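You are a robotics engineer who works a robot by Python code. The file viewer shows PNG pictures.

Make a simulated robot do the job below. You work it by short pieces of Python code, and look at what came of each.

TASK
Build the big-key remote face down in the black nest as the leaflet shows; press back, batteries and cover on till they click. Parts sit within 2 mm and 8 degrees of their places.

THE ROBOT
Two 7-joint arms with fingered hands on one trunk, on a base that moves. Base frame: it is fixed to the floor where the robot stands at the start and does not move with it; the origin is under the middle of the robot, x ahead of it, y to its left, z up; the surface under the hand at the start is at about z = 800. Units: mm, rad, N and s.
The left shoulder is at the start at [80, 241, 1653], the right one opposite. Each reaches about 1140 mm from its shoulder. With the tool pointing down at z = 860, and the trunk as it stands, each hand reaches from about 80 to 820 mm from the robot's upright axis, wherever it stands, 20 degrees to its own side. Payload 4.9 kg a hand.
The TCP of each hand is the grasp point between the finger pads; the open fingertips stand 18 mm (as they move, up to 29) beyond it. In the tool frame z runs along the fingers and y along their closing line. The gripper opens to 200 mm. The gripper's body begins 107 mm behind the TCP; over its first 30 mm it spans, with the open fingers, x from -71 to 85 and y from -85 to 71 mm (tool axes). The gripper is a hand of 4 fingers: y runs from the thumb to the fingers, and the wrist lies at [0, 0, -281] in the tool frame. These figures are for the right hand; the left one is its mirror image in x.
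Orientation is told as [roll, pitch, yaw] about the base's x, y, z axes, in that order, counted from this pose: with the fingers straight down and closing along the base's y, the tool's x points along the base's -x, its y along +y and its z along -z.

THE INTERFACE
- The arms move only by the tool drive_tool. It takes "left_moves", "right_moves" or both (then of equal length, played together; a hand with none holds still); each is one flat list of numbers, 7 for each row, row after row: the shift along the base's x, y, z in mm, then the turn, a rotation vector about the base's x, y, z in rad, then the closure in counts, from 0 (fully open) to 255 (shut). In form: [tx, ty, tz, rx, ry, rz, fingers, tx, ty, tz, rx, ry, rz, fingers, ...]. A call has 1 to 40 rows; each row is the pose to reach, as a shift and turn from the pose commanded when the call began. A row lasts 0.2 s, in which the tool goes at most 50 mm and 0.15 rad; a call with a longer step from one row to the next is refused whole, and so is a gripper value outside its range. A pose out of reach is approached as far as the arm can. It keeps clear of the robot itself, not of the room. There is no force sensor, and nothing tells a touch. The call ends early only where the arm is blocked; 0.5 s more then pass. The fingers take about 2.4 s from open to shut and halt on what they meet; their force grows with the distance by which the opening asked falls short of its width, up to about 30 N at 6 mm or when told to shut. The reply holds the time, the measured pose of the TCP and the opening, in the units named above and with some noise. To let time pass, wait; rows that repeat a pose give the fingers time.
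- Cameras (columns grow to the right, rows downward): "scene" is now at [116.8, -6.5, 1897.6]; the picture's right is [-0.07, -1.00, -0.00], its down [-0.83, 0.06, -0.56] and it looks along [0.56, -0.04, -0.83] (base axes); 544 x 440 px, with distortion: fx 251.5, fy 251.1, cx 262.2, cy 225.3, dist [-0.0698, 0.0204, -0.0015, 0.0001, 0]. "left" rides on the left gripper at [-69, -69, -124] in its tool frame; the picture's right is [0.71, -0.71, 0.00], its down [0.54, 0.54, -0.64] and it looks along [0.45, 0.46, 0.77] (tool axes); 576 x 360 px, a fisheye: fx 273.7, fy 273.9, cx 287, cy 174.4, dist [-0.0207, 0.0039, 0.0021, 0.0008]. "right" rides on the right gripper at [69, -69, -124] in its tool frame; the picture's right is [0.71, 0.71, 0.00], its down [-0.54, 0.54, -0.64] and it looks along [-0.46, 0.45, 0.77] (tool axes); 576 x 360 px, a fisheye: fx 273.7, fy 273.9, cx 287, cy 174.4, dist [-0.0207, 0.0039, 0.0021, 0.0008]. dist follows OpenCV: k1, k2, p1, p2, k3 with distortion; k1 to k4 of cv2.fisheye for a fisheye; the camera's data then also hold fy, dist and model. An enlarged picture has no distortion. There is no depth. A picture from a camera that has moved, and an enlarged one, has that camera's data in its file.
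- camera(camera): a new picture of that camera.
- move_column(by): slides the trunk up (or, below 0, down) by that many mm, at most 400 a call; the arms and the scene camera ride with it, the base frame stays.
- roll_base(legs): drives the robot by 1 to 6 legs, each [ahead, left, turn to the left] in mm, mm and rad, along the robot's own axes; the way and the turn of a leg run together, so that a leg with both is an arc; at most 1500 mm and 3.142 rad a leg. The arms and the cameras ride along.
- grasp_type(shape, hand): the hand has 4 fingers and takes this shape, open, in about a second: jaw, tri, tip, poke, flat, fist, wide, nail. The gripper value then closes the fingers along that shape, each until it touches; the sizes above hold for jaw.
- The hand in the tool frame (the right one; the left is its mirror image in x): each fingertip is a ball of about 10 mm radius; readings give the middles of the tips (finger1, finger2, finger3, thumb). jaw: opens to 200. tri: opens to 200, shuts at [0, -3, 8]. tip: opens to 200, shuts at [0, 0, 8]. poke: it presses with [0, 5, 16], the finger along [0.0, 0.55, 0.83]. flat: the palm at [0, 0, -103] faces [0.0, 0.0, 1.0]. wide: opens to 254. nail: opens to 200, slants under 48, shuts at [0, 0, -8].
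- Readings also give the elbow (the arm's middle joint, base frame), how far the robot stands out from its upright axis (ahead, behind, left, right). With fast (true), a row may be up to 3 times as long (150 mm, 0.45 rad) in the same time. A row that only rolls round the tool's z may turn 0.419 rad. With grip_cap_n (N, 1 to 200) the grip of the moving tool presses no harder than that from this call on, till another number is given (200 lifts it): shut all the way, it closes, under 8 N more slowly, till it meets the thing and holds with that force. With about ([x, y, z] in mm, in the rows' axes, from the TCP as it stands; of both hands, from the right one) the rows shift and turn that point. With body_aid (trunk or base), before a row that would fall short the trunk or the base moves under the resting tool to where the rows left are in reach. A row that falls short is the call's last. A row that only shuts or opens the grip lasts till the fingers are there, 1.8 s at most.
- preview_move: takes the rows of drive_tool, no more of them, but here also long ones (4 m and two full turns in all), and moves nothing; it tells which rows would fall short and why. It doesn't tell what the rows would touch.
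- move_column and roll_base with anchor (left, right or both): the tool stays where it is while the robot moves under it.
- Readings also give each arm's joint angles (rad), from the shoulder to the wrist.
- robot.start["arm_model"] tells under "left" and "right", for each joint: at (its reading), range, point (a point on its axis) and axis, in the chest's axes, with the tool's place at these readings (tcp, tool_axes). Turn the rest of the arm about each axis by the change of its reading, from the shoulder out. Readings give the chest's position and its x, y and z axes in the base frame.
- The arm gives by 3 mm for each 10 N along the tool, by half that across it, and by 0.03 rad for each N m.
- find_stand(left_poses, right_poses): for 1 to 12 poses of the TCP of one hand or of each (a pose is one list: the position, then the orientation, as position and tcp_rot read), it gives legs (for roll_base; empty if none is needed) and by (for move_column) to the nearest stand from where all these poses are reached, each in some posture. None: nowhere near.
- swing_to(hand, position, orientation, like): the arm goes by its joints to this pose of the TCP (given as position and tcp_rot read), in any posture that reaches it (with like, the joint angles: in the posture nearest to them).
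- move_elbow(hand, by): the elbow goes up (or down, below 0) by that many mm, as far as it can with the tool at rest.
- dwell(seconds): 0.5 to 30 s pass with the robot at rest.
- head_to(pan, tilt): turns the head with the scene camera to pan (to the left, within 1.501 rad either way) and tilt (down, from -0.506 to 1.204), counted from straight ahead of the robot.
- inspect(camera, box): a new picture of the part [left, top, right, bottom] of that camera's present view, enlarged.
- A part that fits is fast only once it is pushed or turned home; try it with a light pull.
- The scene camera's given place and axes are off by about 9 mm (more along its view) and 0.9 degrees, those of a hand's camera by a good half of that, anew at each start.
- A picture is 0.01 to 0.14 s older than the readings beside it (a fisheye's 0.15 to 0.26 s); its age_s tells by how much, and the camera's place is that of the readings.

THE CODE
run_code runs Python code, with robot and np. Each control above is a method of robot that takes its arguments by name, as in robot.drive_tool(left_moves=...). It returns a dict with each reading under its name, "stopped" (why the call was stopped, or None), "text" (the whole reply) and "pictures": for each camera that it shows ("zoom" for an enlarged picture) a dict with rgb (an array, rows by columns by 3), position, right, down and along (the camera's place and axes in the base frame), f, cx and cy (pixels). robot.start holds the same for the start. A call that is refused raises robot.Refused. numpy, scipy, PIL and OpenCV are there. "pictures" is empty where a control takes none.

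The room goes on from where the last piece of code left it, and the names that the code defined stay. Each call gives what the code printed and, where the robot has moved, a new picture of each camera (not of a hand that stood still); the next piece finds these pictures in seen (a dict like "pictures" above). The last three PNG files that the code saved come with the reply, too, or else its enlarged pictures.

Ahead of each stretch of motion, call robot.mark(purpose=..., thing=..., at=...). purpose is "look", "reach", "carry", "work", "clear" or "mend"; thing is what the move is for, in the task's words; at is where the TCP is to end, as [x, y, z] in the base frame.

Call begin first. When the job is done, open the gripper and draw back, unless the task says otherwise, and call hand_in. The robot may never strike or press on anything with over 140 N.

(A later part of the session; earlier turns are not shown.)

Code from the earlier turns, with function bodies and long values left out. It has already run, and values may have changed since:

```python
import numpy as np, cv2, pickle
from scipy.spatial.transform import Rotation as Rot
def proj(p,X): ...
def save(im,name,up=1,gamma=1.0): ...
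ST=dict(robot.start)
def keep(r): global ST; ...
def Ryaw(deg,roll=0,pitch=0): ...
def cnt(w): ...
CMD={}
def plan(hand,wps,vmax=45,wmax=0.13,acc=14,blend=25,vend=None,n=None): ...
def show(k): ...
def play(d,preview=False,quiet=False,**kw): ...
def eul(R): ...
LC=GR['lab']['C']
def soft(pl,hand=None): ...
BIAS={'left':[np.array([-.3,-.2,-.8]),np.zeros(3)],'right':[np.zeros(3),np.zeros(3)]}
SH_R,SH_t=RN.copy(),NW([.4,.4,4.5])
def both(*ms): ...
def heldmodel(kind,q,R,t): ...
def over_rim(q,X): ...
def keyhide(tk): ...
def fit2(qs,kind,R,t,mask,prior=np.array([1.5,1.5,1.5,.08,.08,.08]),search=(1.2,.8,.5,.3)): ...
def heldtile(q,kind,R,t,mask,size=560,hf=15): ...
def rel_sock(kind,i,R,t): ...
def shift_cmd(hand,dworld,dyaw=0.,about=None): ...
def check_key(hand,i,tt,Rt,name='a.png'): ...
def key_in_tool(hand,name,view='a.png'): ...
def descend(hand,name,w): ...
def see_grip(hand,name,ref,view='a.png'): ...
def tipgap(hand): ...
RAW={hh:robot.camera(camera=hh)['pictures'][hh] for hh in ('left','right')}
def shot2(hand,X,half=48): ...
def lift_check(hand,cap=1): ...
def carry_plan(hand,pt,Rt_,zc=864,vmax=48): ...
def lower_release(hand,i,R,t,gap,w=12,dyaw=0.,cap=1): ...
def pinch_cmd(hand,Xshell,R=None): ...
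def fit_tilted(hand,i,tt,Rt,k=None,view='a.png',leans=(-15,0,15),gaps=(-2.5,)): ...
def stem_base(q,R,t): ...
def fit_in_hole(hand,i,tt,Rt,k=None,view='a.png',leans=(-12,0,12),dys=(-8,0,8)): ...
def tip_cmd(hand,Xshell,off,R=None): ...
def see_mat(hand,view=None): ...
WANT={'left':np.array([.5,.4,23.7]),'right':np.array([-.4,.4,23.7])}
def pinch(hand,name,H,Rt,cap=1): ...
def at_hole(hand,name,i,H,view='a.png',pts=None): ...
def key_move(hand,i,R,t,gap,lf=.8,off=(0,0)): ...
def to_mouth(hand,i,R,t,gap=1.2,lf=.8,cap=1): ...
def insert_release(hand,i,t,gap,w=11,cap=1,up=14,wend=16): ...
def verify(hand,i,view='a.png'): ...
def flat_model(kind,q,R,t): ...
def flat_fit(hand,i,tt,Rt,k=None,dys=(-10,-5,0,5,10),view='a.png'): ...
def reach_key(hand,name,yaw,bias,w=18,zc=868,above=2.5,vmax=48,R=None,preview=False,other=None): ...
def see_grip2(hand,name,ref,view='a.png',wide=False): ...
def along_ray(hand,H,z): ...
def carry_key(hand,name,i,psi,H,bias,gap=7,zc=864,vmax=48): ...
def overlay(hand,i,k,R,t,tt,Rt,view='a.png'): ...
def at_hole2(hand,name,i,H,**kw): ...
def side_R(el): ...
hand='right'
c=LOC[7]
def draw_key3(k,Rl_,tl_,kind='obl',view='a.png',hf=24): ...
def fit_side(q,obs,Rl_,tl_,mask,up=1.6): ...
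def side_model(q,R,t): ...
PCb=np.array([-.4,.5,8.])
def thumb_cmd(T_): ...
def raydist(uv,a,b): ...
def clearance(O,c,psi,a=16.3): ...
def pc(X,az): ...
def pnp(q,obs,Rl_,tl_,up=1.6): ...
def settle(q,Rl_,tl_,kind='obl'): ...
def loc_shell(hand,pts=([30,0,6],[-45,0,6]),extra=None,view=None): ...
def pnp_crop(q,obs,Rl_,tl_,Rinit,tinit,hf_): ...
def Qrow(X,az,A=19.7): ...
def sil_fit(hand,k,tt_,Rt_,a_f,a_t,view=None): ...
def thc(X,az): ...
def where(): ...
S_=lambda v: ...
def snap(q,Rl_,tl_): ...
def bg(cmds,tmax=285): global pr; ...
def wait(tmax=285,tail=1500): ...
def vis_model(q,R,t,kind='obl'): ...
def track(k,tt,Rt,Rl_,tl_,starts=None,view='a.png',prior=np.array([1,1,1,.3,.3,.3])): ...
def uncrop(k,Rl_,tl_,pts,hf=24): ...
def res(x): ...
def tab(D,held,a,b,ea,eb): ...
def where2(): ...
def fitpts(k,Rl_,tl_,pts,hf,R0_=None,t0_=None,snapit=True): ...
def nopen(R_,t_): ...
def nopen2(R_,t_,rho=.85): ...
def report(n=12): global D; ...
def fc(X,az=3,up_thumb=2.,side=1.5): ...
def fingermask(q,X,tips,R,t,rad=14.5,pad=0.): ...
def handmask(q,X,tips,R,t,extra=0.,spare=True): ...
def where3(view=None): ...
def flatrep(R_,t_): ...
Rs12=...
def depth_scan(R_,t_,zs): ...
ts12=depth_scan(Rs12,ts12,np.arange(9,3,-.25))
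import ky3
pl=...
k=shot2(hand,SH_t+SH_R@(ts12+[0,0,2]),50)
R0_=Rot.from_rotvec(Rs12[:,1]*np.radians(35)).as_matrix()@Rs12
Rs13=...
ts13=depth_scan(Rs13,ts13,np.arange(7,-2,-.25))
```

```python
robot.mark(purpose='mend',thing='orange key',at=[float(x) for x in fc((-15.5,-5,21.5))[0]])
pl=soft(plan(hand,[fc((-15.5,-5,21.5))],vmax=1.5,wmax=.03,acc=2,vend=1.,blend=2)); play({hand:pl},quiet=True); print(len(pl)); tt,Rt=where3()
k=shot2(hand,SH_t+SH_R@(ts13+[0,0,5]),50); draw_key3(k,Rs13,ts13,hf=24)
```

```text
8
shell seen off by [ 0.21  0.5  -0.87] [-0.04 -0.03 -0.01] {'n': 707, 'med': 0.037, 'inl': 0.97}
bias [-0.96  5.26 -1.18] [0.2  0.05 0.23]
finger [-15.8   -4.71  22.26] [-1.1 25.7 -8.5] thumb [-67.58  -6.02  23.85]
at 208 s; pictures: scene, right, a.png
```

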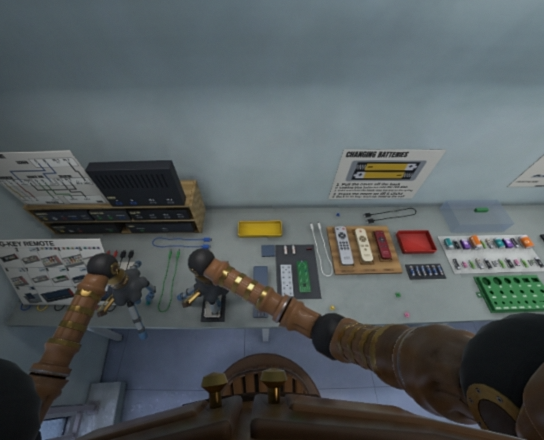

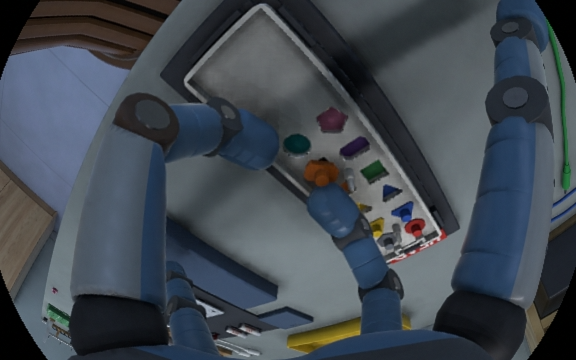

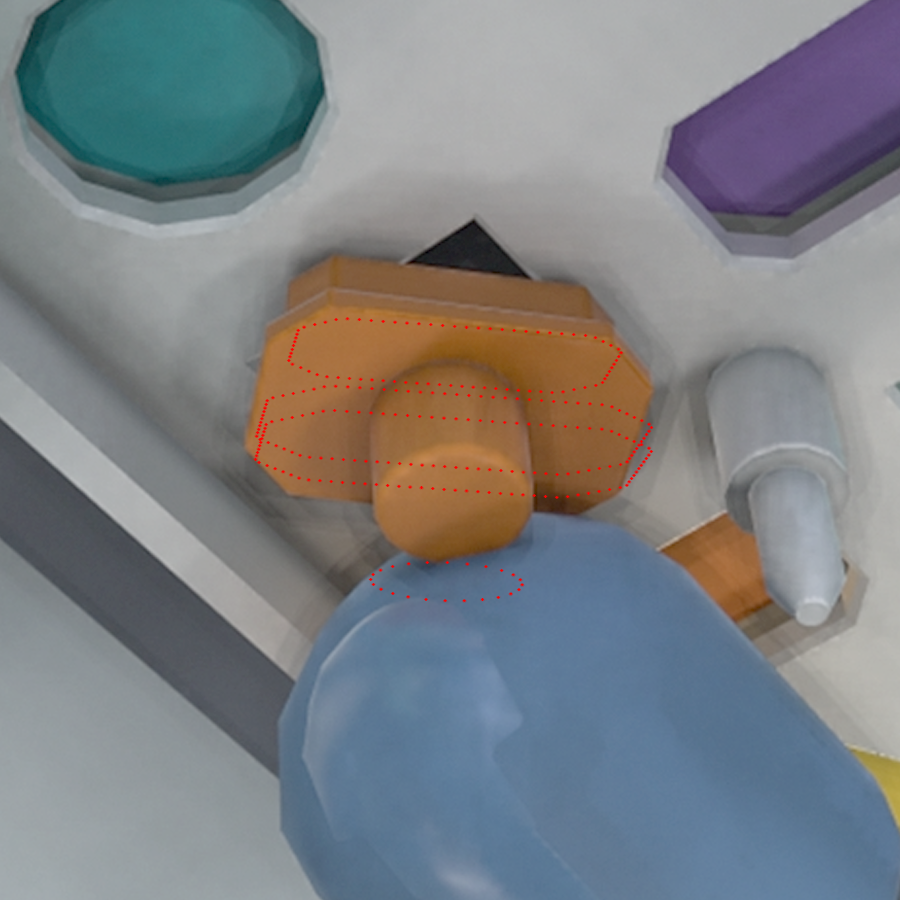

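```python
R0_=Rot.from_rotvec(Rs13[:,1]*np.radians(35)).as_matrix()@Rs13
Rs14,ts14=fitpts(k,Rs13,ts13,[((4.85,6.5,.8),(335,263)),((4.85,-6.5,.8),(585,291)),((6.35,7.11,6.3),(328,305)),((6.35,-7.11,6.3),(613,338)),((3.46,10,6.3),(264,335)),((3.46,-10,6.3),(653,393)),((-3.46,10,6.3),(247,445)),((-6.35,7.11,6.3),(288,492)),((0,0,13.2),(453,508))],24,R0_,c+[-23,0,3],snapit=False)
ts14=depth_scan(Rs14,ts14,np.arange(5,-2,-.25)); flatrep(Rs14,ts14); draw_key3(k,Rs14,ts14,hf=20)
```

```text
[ 0. -0. -0.  1.  1. -1. -1.  0. -0.  3.  1. -2. -2. -0.  1.  0. -1. -0.]
by size [-25.7   1.7   2.9]
[ 6.2  5.5  4.5  3.5  2.5  1.5  0.6 -0.4 -0.9 -0.8 -0.7 -0.7 -0.8 -1. ]
t [-25.7   1.7   2.9] stem [ 0.01 -0.02  1.  ] long [-0.75 -0.67 -0.01]
tip 1 9.9 [-3.7 -1.  13.2]
tip 3 35.6 [ 3.5 10.   6.3]
[-2.7 -2.4 -2.2 -1.9 -1.7 -1.5 -1.2 -1.  -0.7 -0.5 -0.2  0.   0.3  0.5  0.7  1.   1.2  1.5  1.7  1.9  1.8  1.6  1.5  1.3  1.2  1.   1.2  1.3]
t [-25.13   1.32   2.  ] az -68 stem end [-25.     1.01  15.2 ] com [-25.08   1.2    6.9 ]
tip 10.0 [-3.69 -0.99 13.2 ]
at 208 s; pictures: a.png
```

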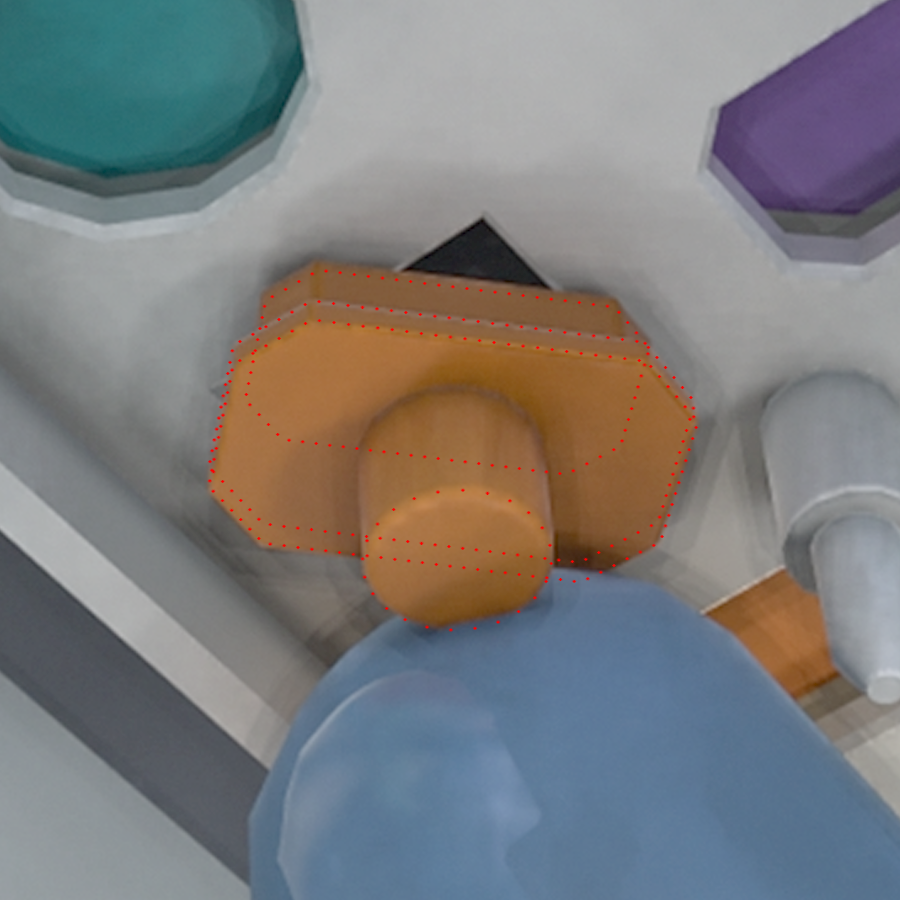

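```python
ts14[2]=2.2; Kc=ts14-c; Kc[:2]=[-25.2,1.4]; print(Kc,PCb,WANT)
p0,Rc,g=CMD[hand]; BIAS[hand]=[np.array([-1.2,4.5,-1.2]),np.zeros(3)]
w=14; p1,R1,_=pc((Kc[0],Kc[1],33),-29); p2,R2,_=pc((Kc[0],Kc[1],21.5),-29)
robot.mark(purpose='reach',thing='orange key',at=[float(x) for x in p2])
pl=soft(plan(hand,[(p0+SH_R@[3,-1,4],None,g),(p0+SH_R@[6,0,16],None,g),(p1,R1,g)],vmax=12,wmax=.1,acc=5,blend=4))
for p_,R_,g_ in pl: print(np.round([SH_R.T@(p_+BIAS[hand][0]+R_@[0,s_*26,-8]-SH_t)-c for s_ in (1,-1)],0).tolist(),end=' ')
play({hand:pl},quiet=True)
r=keep(robot.grasp_type(shape='tip',hand='right'))
play({hand:[(p1,R1,cnt(w+10))]},quiet=True); print(ST['right_gripper_width'])
play({hand:soft(plan(hand,[(p2,R2,cnt(w))],vmax=5,acc=4,vend=3))}); tt,Rt=loc_shell(hand)
k=shot2(hand,SH_t+SH_R@(ts14+[0,0,5]),44); draw_key3(k,Rs14,ts14,hf=24)
```

```text
[-25.2   1.4   2.2] [-0.4  0.5  8. ] {'left': array([ 0.5,  0.4, 23.7]), 'right': array([-0.6,  1. , 23.3])}
[[-13.0, -5.0, 25.0], [-65.0, -8.0, 27.0]] [[-11.0, -5.0, 34.0], [-63.0, -7.0, 36.0]] [[-9.0, -5.0, 39.0], [-61.0, -5.0, 41.0]] [[-7.0, -6.0, 41.0], [-59.0, -1.0, 42.0]] [[-6.0, -7.0, 43.0], [-56.0, 3.0, 44.0]] [[-4.0, -9.0, 45.0], [-54.0, 7.0, 45.0]] [[-4.0, -10.0, 47.0], [-52.0, 10.0, 47.0]] [[-3.0, -10.0, 48.0], [-49.0, 13.0, 48.0]] [[-3.0, -11.0, 49.0], [-48.0, 14.0, 49.0]] [[-3.0, -11.0, 49.0], [-48.0, 15.0, 49.0]] [[-3.0, -11.0, 49.0], [-48.0, 15.0, 49.0]] 25.1
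right t 215.7 pos [847.5 177.5 842.9] err [-1.15  1.66 -1.54] rpy [  -0.17   -0.23 -122.15] rerr [-0.1   0.27  0.08] w 14.4 q [-0.267, 0.255, -0.688, 1.468, 0.162, -1.667, 1.518] chestz 1551.6
  tips [[146.1, 0.9, -13.2], [0.6, 17.4, 8.8], [-142.6, -0.4, -10.5], [0.0, -16.5, 8.3]]
shell seen off by [-0.69 -0.14 -0.21] [ 0.05 -0.13  0.03] {'n': 513, 'med': 0.03, 'inl': 0.96}
bias [-0.62  5.33 -1.12] [-0.23  0.4   0.03]
at 216 s; pictures: scene, right, a.png
```

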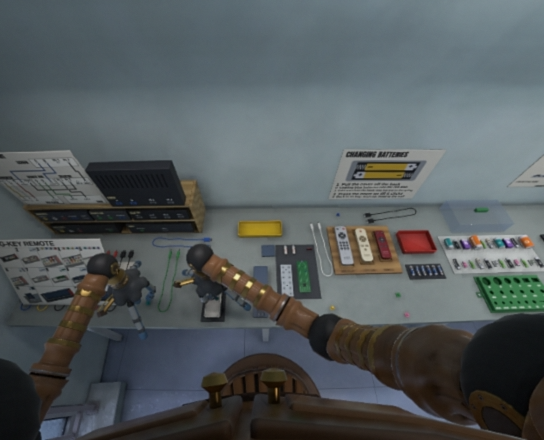

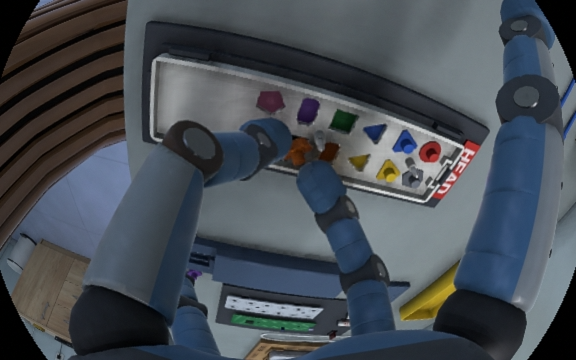

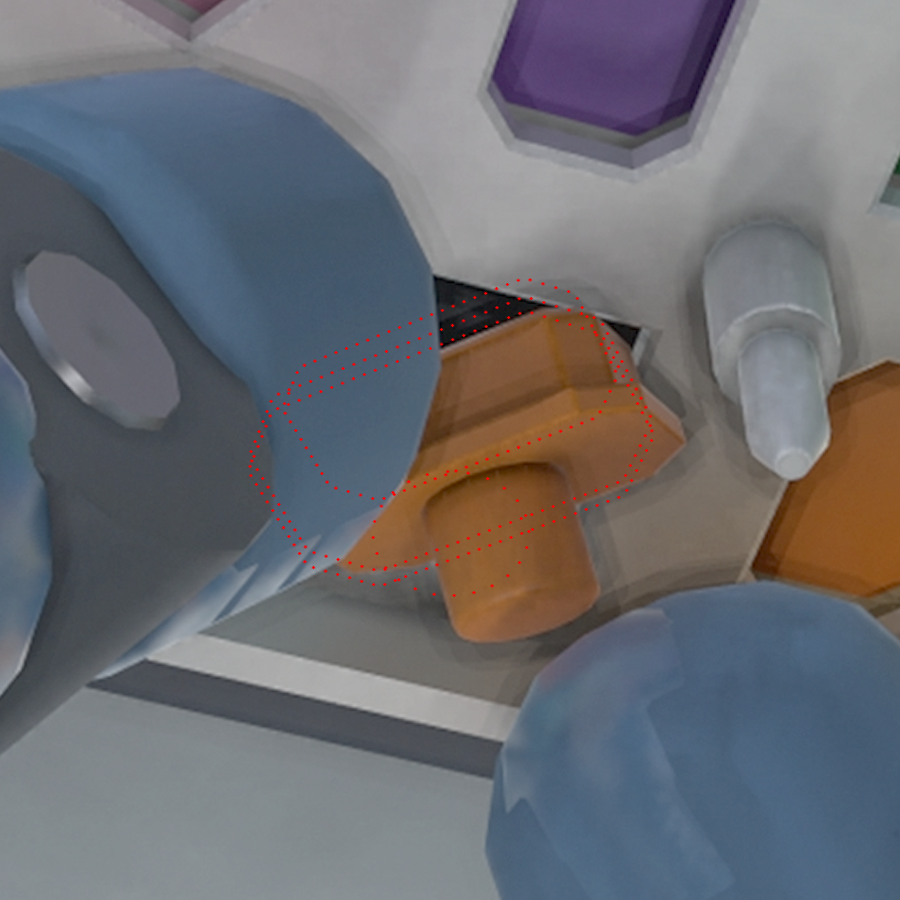

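```python
Rs15,ts15=fitpts(k,Rs14,ts14,[((4.85,-6.5,.8),(553,315)),((2.84,-8.5,.8),(597,322)),((6.35,-7.11,5),(577,390)),((3.46,-10,5),(637,385)),((6.35,-7.11,6.3),(582,412)),((3.46,-10,6.3),(645,408)),((-3.46,-10,6.3),(683,438)),((-6.35,-7.11,6.3),(648,477)),((0,0,13.2),(526,612))],24,Rs13,ts13,snapit=False)
ts15=depth_scan(Rs15,ts15,np.arange(5,-2,-.25)); flatrep(Rs15,ts15); draw_key3(k,Rs15,ts15,hf=20)
pickle.dump((Rs15,ts15+[0,0,.1]),open('kcur.pkl','wb'))
src='''
from ky import *
R0,t0=pickle.load(open('kcur.pkl','rb')); rng=np.random.default_rng(int(sys.argv[1])); B=500
p=np.c_[rng.uniform(-2,3,B),rng.uniform(15.5,23,B),rng.uniform(-45,-25,B),rng.uniform(-1.5,1.5,B)]; u=np.array([-.72,.69,0]); v=np.array([.69,.72,0])
def path(s,z,az,l):
    C=np.array([-25.1,1.3,0])+s*u+l*v; e=np.array([np.cos(np.radians(az)),np.sin(np.radians(az)),0])
    return np.array([Qr(C+[0,0,z+.1],az,19),Qr(C+[0,0,z],az,19),Qr(C+[0,0,z],az,15),Qr(C+[0,0,z],az,10.5)])
mf=np.where(rng.random(B)<.7,rng.uniform(.13,.26,B),rng.uniform(.26,.7,B)); mp=np.exp(rng.uniform(np.log(.15),0,B))
R,t,f,tr,b=run(np.array([path(*x) for x in p]),R0,t0,mf,mp,rng.uniform(9.3,10,B),.85,.1,speed=.12,settle=200,kk=rng.uniform(.3,.7,B),rc=12.2,off=3.2,mc=.15,two=True,keep=True,marks=(1,))
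pickle.dump(np.c_[p,mf,mp,f,R[:,2,2],t-c,tr[0][2][:,2,2]],open('fit%s.pkl'%sys.argv[1],'wb'))
'''
open('ky4.py','w').write(src); bg([['ky4.py',0],['ky4.py',1]],200)
D=np.vstack([pickle.load(open('fit%d.pkl'%j,'rb')) for j in range(2)])
tab(D,D[:,7]>.97,1,0,np.arange(15.5,23.1,1.5),[-2,-.5,1,3]); tab(D,D[:,7],1,5,np.arange(15.5,23.1,1.5),[.15,.3,.6,1]); tab(D,D[:,7],1,4,np.arange(15.5,23.1,1.5),[.1,.2,.3,.7])
```

```text
[-2.  6. -0.  1. -1. -1.  3. -1. -0. -0.  3. -1.  1.  2. -0. -2. -1. -0.]
by size [-24.7   1.8   2.6]
[ 2.3  2.5  2.4  1.8  1.4  0.9  0.4 -0.5 -1.1 -1.1 -1.1 -1.  -1.4 -2.4]
t [-24.7   1.8   2.6] stem [ 0.4  -0.46  0.79] long [-0.75 -0.66  0.01]
tip 1 10.9 [-0.  -4.  13.2]
tip 3 18.1 [6.4 5.1 5. ]
[-1.6 -1.5 -1.4 -1.3 -1.1 -1.  -0.9 -0.8 -0.6 -0.5 -0.4 -0.1  0.1  0.4  0.6  0.9  1.1  1.4  1.6  1.9  2.1  2.4  2.6  2.9  3.1  3.4  3.6  3.9]
t [-24.56   1.41   2.  ] az -49 stem end [-19.23  -4.62  12.46] com [-22.58  -0.83   5.88]
tip 11.1 [-0.   -3.95 13.2 ]
0 0 
1 0 
rows 1 [15.5 17.  18.5 20.  21.5 23. ] cols 0 [-2, -0.5, 1, 3]
15.5 [0.33, 0.68, 0.84]
17.0 [0.06, 0.26, 0.41]
18.5 [0.0, 0.02, 0.08]
20.0 [0.0, 0.0, 0.0]
21.5 [0.0, 0.0, 0.0]
rows 1 [15.5 17.  18.5 20.  21.5 23. ] cols 5 [0.15, 0.3, 0.6, 1]
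15.5 [0.98, 0.92, 0.82]
17.0 [0.87, 0.83, 0.81]
18.5 [0.81, 0.82, 0.79]
20.0 [0.84, 0.85, 0.85]
21.5 [0.86, 0.86, 0.87]
rows 1 [15.5 17.  18.5 20.  21.5 23. ] cols 4 [0.1, 0.2, 0.3, 0.7]
15.5 [0.88, 0.93, 0.99]
17.0 [0.76, 0.85, 0.96]
18.5 [0.76, 0.8, 0.91]
20.0 [0.82, 0.85, 0.89]
21.5 [0.86, 0.87, 0.87]
at 216 s; pictures: a.png
```

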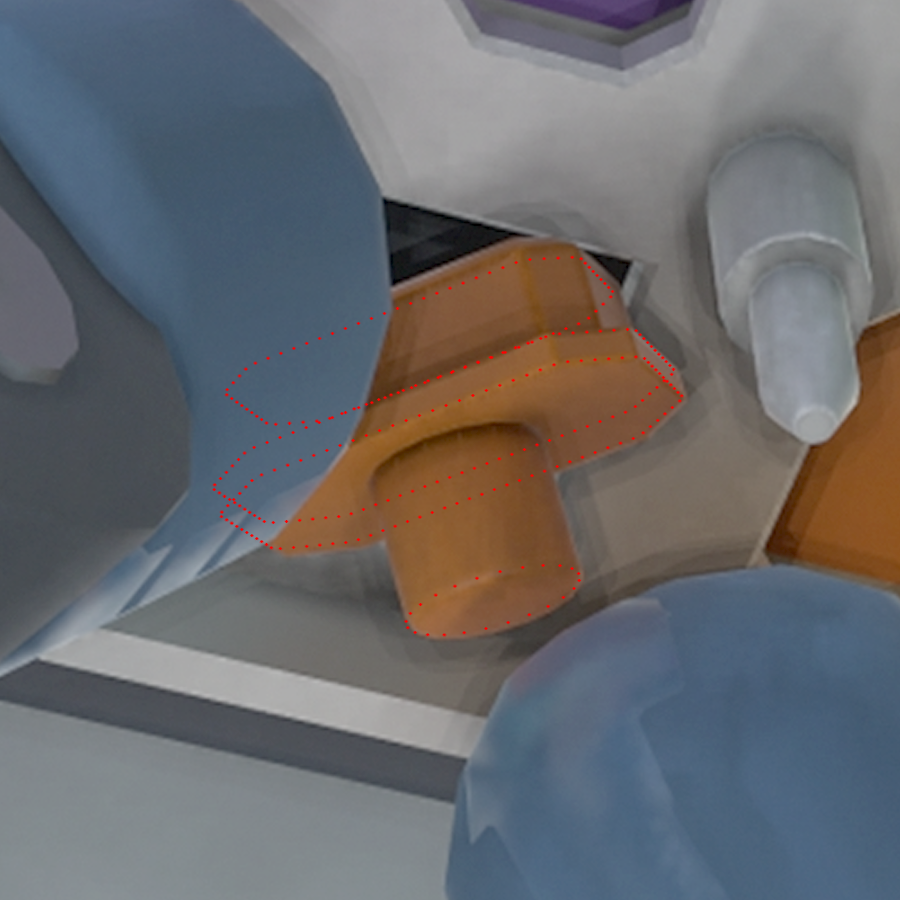

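```python
src='''
from ky import *
import ksim
R0,t0=pickle.load(open('kcur.pkl','rb')); rng=np.random.default_rng(int(sys.argv[1])); S=ksim.Sim('obl',[R0],[t0],.25); X=t0+(S.P+S.com)@R0.T
def path(p):
    a=Qr(p[:3],p[3],18); b=Qr(p[4:7],p[7],16.5); e=b.copy(); e[4]=11.3; return np.array([a+[0,0,.1,0,0,0],a,b,e])
def ok(W):
    for a,b in zip(W[1:],W[2:]):
        q=a+(b-a)*np.linspace(0,1,5)[:,None]; q[:,4]+=3
        if clear(balls(q)).min()<2.1: return False
    q=W[:1].copy(); d=np.linalg.norm(X[:,None]-balls(q)[0],axis=2).min(); q[:,4]+=3
    return d>10.2 and np.linalg.norm(X[:,None]-balls(q)[0],axis=2).min()>12.3
out=[]
for it in range(2):
    p=[]
    while len(p)<450:
        e=np.array([rng.uniform(-31,-24),rng.uniform(-1,6),rng.uniform(15.8,17.5),rng.uniform(-35,-10)]); x=np.r_[e+[rng.uniform(0,6),rng.uniform(-4,2),rng.uniform(-1,3),rng.uniform(0,15)],e]
        if ok(path(x)): p.append(x)
    p=np.array(p); B=len(p); mf=np.where(rng.random(B)<.7,rng.uniform(.13,.26,B),rng.uniform(.26,.7,B)); mp=np.exp(rng.uniform(np.log(.15),0,B))
    R,t,f,tr,b=run(np.array([path(x) for x in p]),R0,t0,mf,mp,rng.uniform(9.3,10,B),.85,.1,speed=.12,settle=150,kk=rng.uniform(.3,.7,B),rc=12.2,off=3.2,mc=.15,two=True,keep=True)
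    m=b[:,:2].mean(1); out.append(np.c_[p,mf,mp,f,R[:,2,2],t-c,np.linalg.norm((t+12*R[:,:,2]-m)[:,:2],axis=1),np.degrees(np.arctan2(R[:,1,1],R[:,0,1]))%180])
pickle.dump(np.vstack(out),open('fit%s.pkl'%sys.argv[1],'wb'))
'''
open('ky5.py','w').write(src); bg([['ky5.py',0],['ky5.py',1]],280)
D=np.vstack([pickle.load(open('fit%d.pkl'%j,'rb')) for j in range(2)]); good=(D[:,11]>.98)&(D[:,15]<1.5); print(good.mean())
Z=D[:,:8]/[2,1.3,.7,9,1.5,1.2,.6,8]; Wt=np.exp(-.5*(((Z**2).sum(1)[:,None]+(Z**2).sum(1)[None]-2*Z@Z.T))); sc=Wt@good/(Wt.sum(1)+1)
for j in np.argsort(-sc)[:10]: print(round(sc[j],2),round(Wt[j].sum()),np.round(D[j],1).tolist())
```

```text
0 0 
1 0 
0.06833333333333333
0.35 7 [-23.3, -1.8, 15.4, 2.9, -25.4, 0.6, 16.1, -11.7, 0.2, 0.3, 0.6, 1.0, -25.6, 0.4, 2.1, 0.3, 72.9]
0.33 4 [-22.8, -1.6, 15.2, -4.6, -28.4, 2.0, 16.0, -17.9, 0.5, 0.5, 0.8, 1.0, -28.6, 1.7, 2.1, 0.4, 67.4]
0.31 4 [-25.5, -4.5, 17.8, 0.1, -30.3, -0.7, 16.7, -12.8, 0.1, 0.2, 0.5, 1.0, -30.0, 0.5, 2.2, 1.2, 66.5]
0.3 10 [-23.1, -1.3, 15.7, 3.5, -25.9, -0.2, 16.4, -11.0, 0.3, 0.2, 0.6, 1.0, -25.8, 0.6, 2.1, 0.7, 68.5]
0.29 12 [-23.7, -1.4, 16.3, 2.2, -28.3, 1.4, 16.0, -11.2, 0.5, 0.3, 0.6, 1.0, -28.1, 2.7, 2.2, 1.3, 77.0]
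0.28 8 [-23.8, -1.8, 15.5, -4.0, -28.2, 1.7, 16.5, -13.2, 0.2, 0.4, 1.2, 0.6, -27.6, -0.6, -2.6, 9.9, 22.7]
0.28 11 [-23.0, -1.3, 16.0, -7.7, -28.8, 0.9, 15.9, -11.2, 0.2, 0.3, 0.6, 1.0, -29.0, 0.6, 2.1, 0.3, 67.0]
0.27 10 [-23.5, -2.1, 16.2, -2.4, -28.8, 0.6, 17.0, -10.8, 0.2, 0.2, 1.1, 1.0, -28.9, -0.1, 1.9, 0.5, 34.3]
0.26 11 [-21.9, -2.2, 16.4, 1.0, -26.9, 1.0, 15.9, -11.4, 0.4, 0.5, 1.8, 1.0, -26.7, 1.5, 2.1, 0.4, 73.6]
0.26 9 [-24.3, -2.4, 17.2, -2.8, -30.2, -0.6, 16.9, -12.3, 0.2, 0.3, 1.0, 1.0, -29.8, 0.3, 2.0, 1.2, 36.9]
at 216 s; pictures: none, as the robot has not moved
```

```python
AX=np.array([-25.3,1.4]); AZ=-32; e_=np.array([np.cos(np.radians(AZ)),np.sin(np.radians(AZ))]); w=22; FO=np.array([0,20.7,-8.2])
fr_=lambda d,z:fc(np.r_[AX+d*e_,z],AZ,0,1.5)
p0,Rc,g=CMD[hand]; robot.mark(purpose='mend',thing='orange key',at=[float(x) for x in fr_(12,22)[0]])
play({hand:soft(plan(hand,[(p0+[0,0,5],fr_(20,22)[1],g)],vmax=5,acc=4))},quiet=True)
r=keep(robot.grasp_type(shape='nail',hand='right')); p0,Rc,g=CMD[hand]
play({hand:[(p0,Rc,cnt(w))]},quiet=True); T_=np.array(ST[hand+'_fingertips']); print(T_); FO=T_[1].copy()
pt_,R_,_=fr_(21,21.3); print([np.round(pt_+BIAS[hand][0]+R_@v,0) for v in T_])
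play({hand:soft(plan(hand,[fr_(21,21.3)],vmax=8,acc=4,vend=3))},quiet=True); tt,Rt=where3()
k=shot2(hand,SH_t+SH_R@(ts15+[0,0,5]),48); draw_key3(k,Rs15,ts15,hf=24)
```

```text
[[ 144.4   -0.2  -10.8]
 [   0.    19.3   -8.9]
 [-143.3    0.   -10.9]
 [   0.6  -20.2   -7.9]]
[array([932., 297., 833.]), array([865., 168., 835.]), array([766.,  62., 840.]), array([833., 191., 833.])]
shell seen off by [-3.52 -1.29  0.57] [-0.53 -0.08 -0.08] {'n': 188, 'med': 0.046, 'inl': 0.79}
bias [ 3.19  6.72 -2.23] [0.48 0.21 0.12]
finger [-3.25 -9.15 19.96] [-0.6 20.2 -8.8] thumb [-36.93  13.18  18.79]
at 225 s; pictures: scene, right, a.png
```

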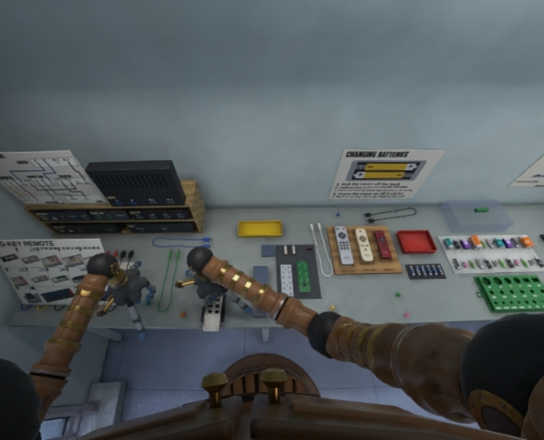

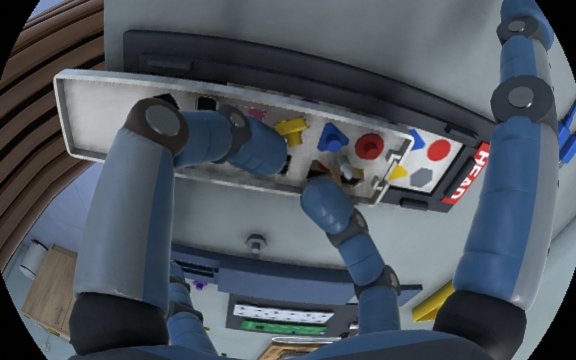

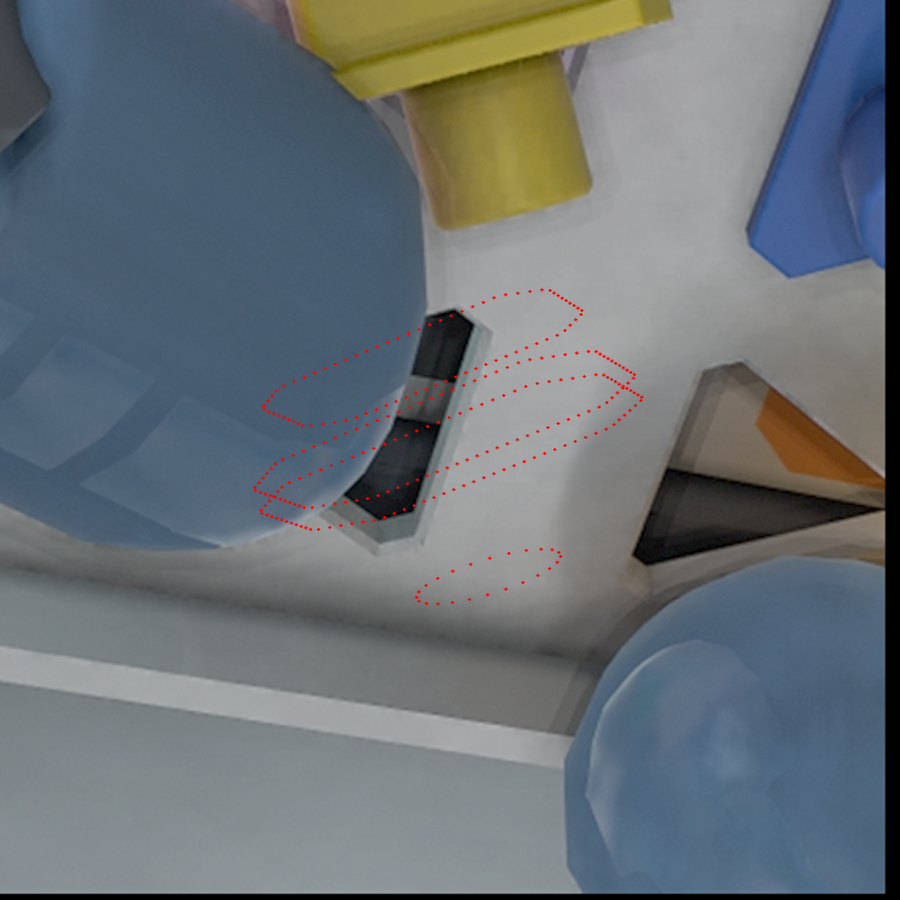

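```python
print(r['text']); show(hand)
p=robot.camera(camera='right')['pictures']['right']; save(p['rgb'],'a.png',up=2.4,gamma=.7)
p=robot.camera(camera='scene')['pictures']['scene']
z=robot.inspect(camera='scene',box=[160,250,290,355])['pictures']['zoom']; save(z['rgb'],'b.png',up=2,gamma=.8)
p=robot.camera(camera='left')['pictures']['left']; save(p['rgb'],'c.png',up=2,gamma=.7)
```

```text
clock: 217.7
left_position: [830.9, 457.3, 854.3]
left_tcp_rot: [0.007, 0.001, -2.884]
left_gripper_width: 16.1
left_shape: tip
left_fingertips: [[-146.1, 0.6, -13.2], [-0.3, 17.5, 7.9], [146.2, 0.1, -13.4], [0.6, -18.7, 8.5]]
left_joint angles: [-1.218, -0.632, 1.119, 1.855, 0.565, -1.545, -1.14]
left_elbow: [416.2, 507.2, 1182.0]
right_position: [847.4, 176.9, 847.6]
right_tcp_rot: [0.01, -0.026, -2.181]
right_gripper_width: 189.0
right_shape: nail
right_fingertips: [[146.1, 0.9, -13.2], [0.5, 106.0, 9.5], [-142.0, -0.8, -9.4], [-0.2, -106.7, 9.8]]
right_joint angles: [-0.286, 0.271, -0.684, 1.459, 0.159, -1.693, 1.58]
right_elbow: [607.4, -155.9, 1131.3]
trunk travel left (down, up): [-570.0, 270.0]
robot x, y, heading: [386.0, 15.6, 0.005]
stands out: [598.0, 300.0, 572.0, 335.0]
chest position: [393.3, 20.2, 1551.7]
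chest axes: [[1.0, 0.0024, -0.0025], [-0.0024, 1.0, -0.0016], [0.0025, 0.0016, 1.0]]
head pan, tilt: [-0.073, 0.972]
right t 224.6 pos [849.  173.9 825.6] err [-0.56  0.71 -1.39] rpy [   0.69   -1.43 -125.19] rerr [-0.07  0.18  0.05] w 21.7 q [-0.258, 0.269, -0.717, 1.415, 0.162, -1.641, 1.581] chestz 1551.4
at 225 s; pictures: a.png, b.png, c.png
```

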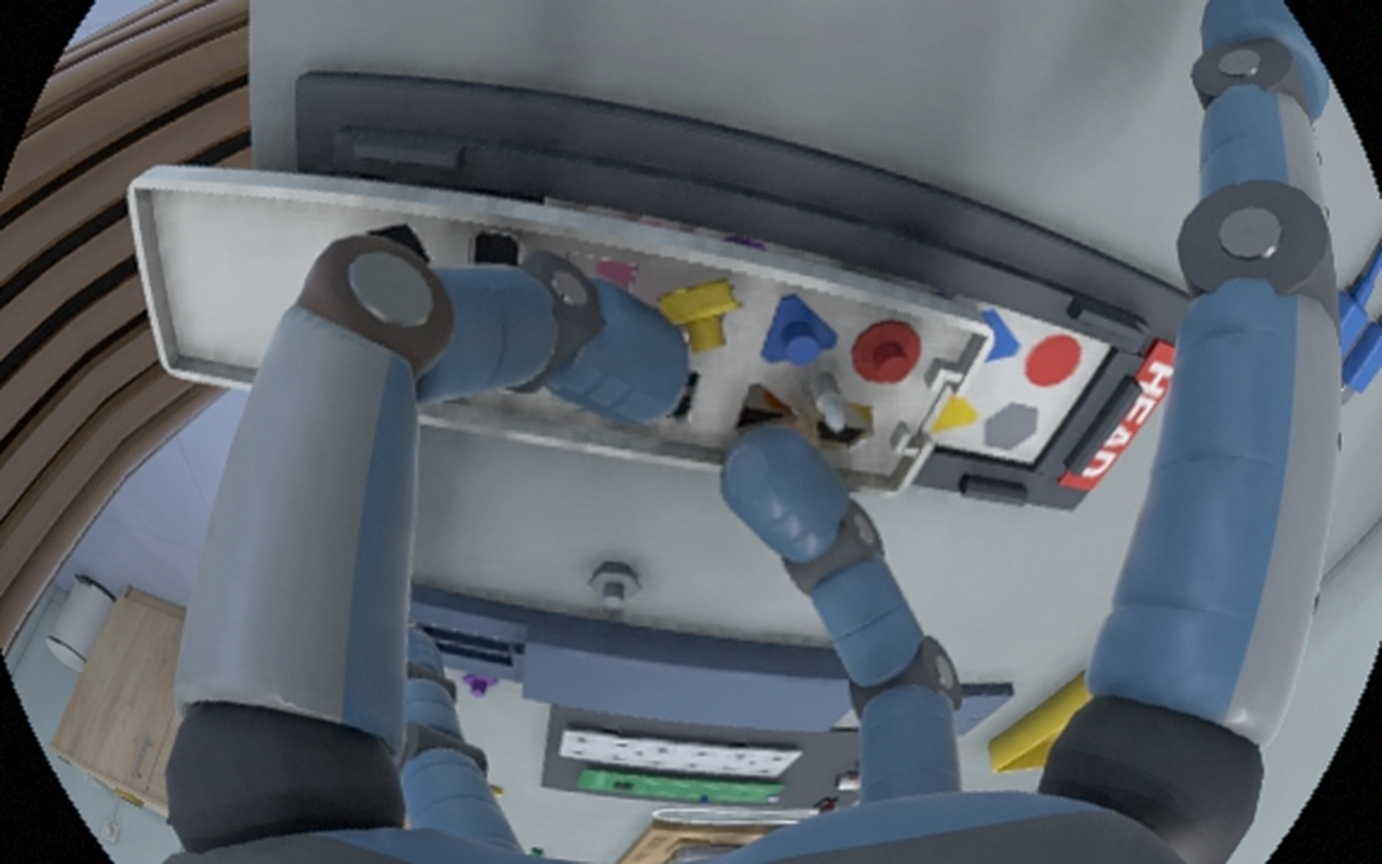

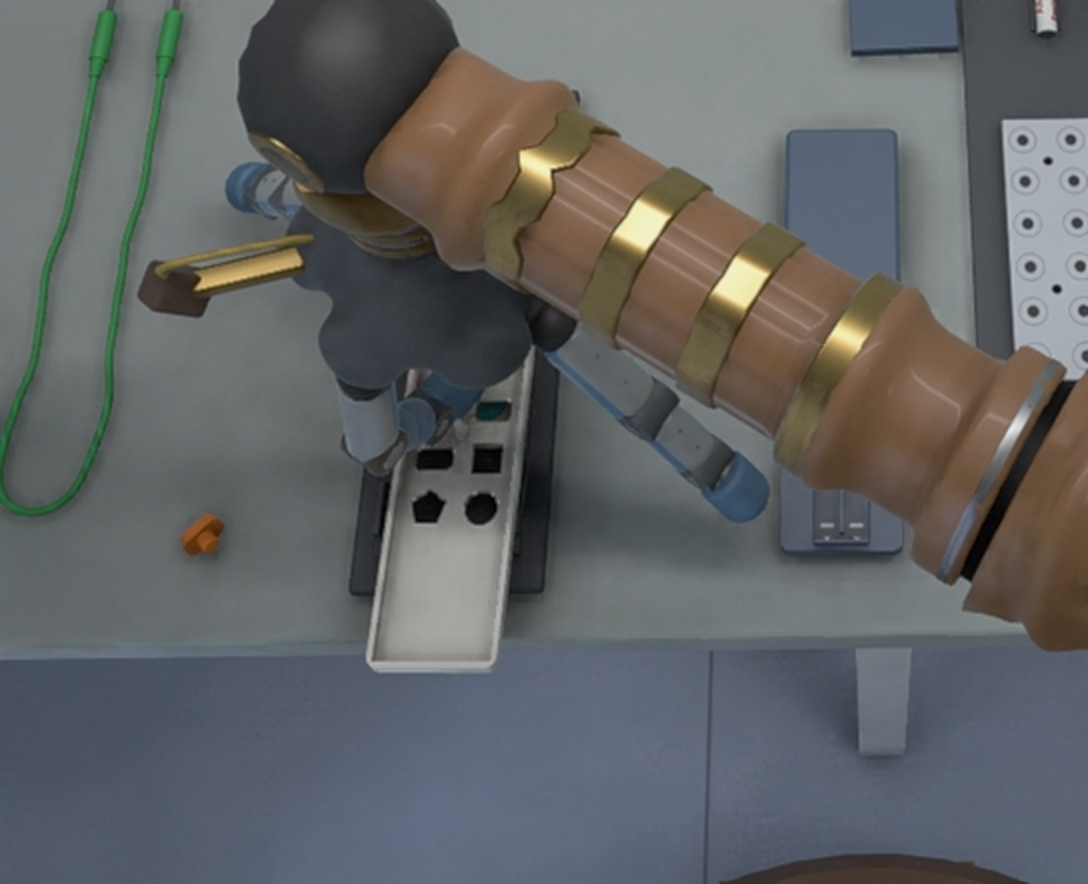

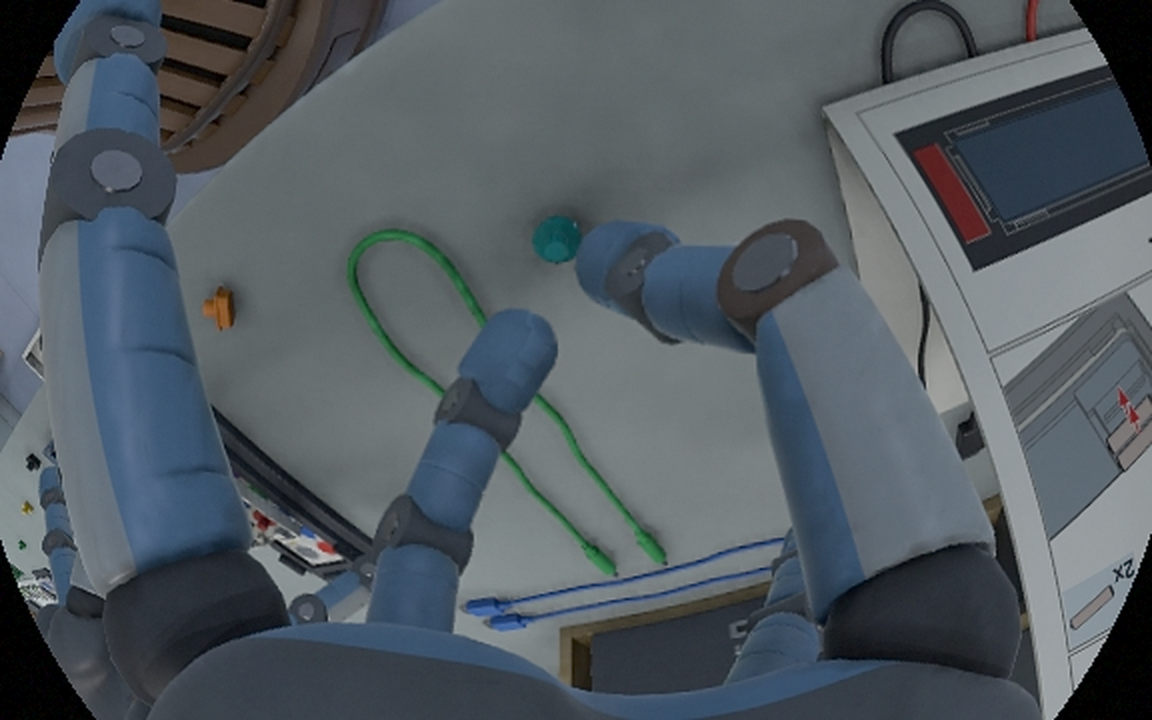

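```python
p0,Rc,g=CMD[hand]; BIAS[hand]=[np.array([-1.,4.8,-1.2]),np.zeros(3)]
robot.mark(purpose='mend',thing='front shell',at=[float(x) for x in p0+[-8,0,55]])
play({hand:soft(plan(hand,[(p0+[0,0,20],None,g),(p0+[-8,0,55],Ryaw(-125),g)],vmax=14,acc=4,vend=8,blend=8))})
p=robot.camera(camera='right')['pictures']['right']; save(p['rgb'],'a.png',up=2.4,gamma=.7)
print(SH_t,eul(SH_R),LC)
```

```text
right t 226.3 pos [841.2 174.4 880.9] err [-0.36  1.21 -1.09] rpy [  -0.17    0.17 -125.25] rerr [ 0.24  0.04 -0.25] w 21.7 q [-0.243, 0.241, -0.703, 1.576, 0.159, -1.754, 1.58] chestz 1551.4
  tips [[145.7, 0.6, -13.6], [-0.6, 20.2, -8.8], [-146.4, 0.3, -12.8], [0.6, -20.2, -7.9]]
[884.93 188.75 813.74] [ 0.    0.   -3.23] [884.51 188.37 809.24]
at 226 s; pictures: scene, right, a.png
```

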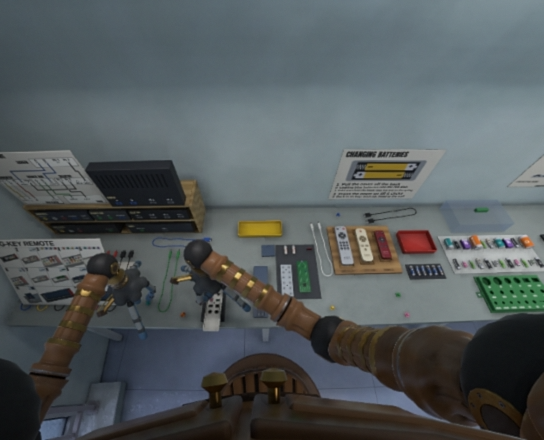

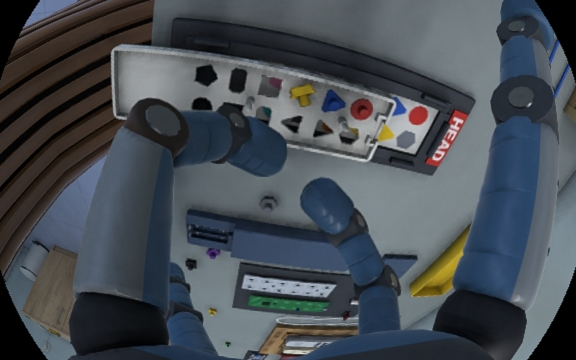

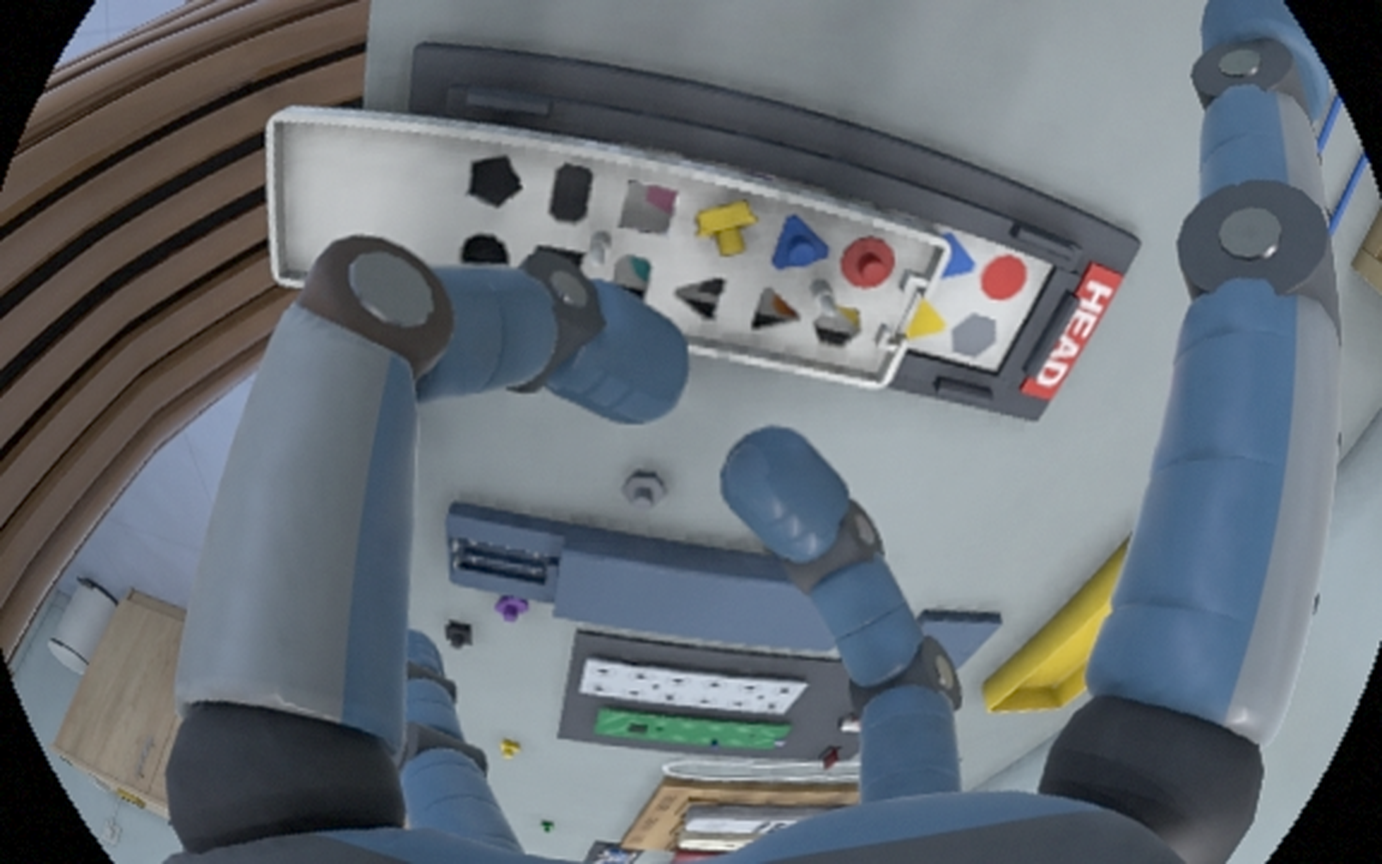

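```python
PLACED=[0,2]
import types
r=robot.camera(camera='scene'); print(r['text'])
p=r['pictures']['scene']; RAW['scene']=p
save(p['rgb'],'a.png',up=2)
uv=proj(p,[850,190,810])[0]; print(uv)
z=robot.inspect(camera='scene',box=[int(uv[0]-50),int(uv[1]-45),int(uv[0]+50),int(uv[1]+45)])
save(z['pictures']['zoom']['rgb'],'b.png',up=2)
r=robot.camera(camera='right'); save(r['pictures']['right']['rgb'],'c.png',up=2)
```

```text
taken
[212.53 293.79]
at 226 s; pictures: a.png, b.png, c.png
```

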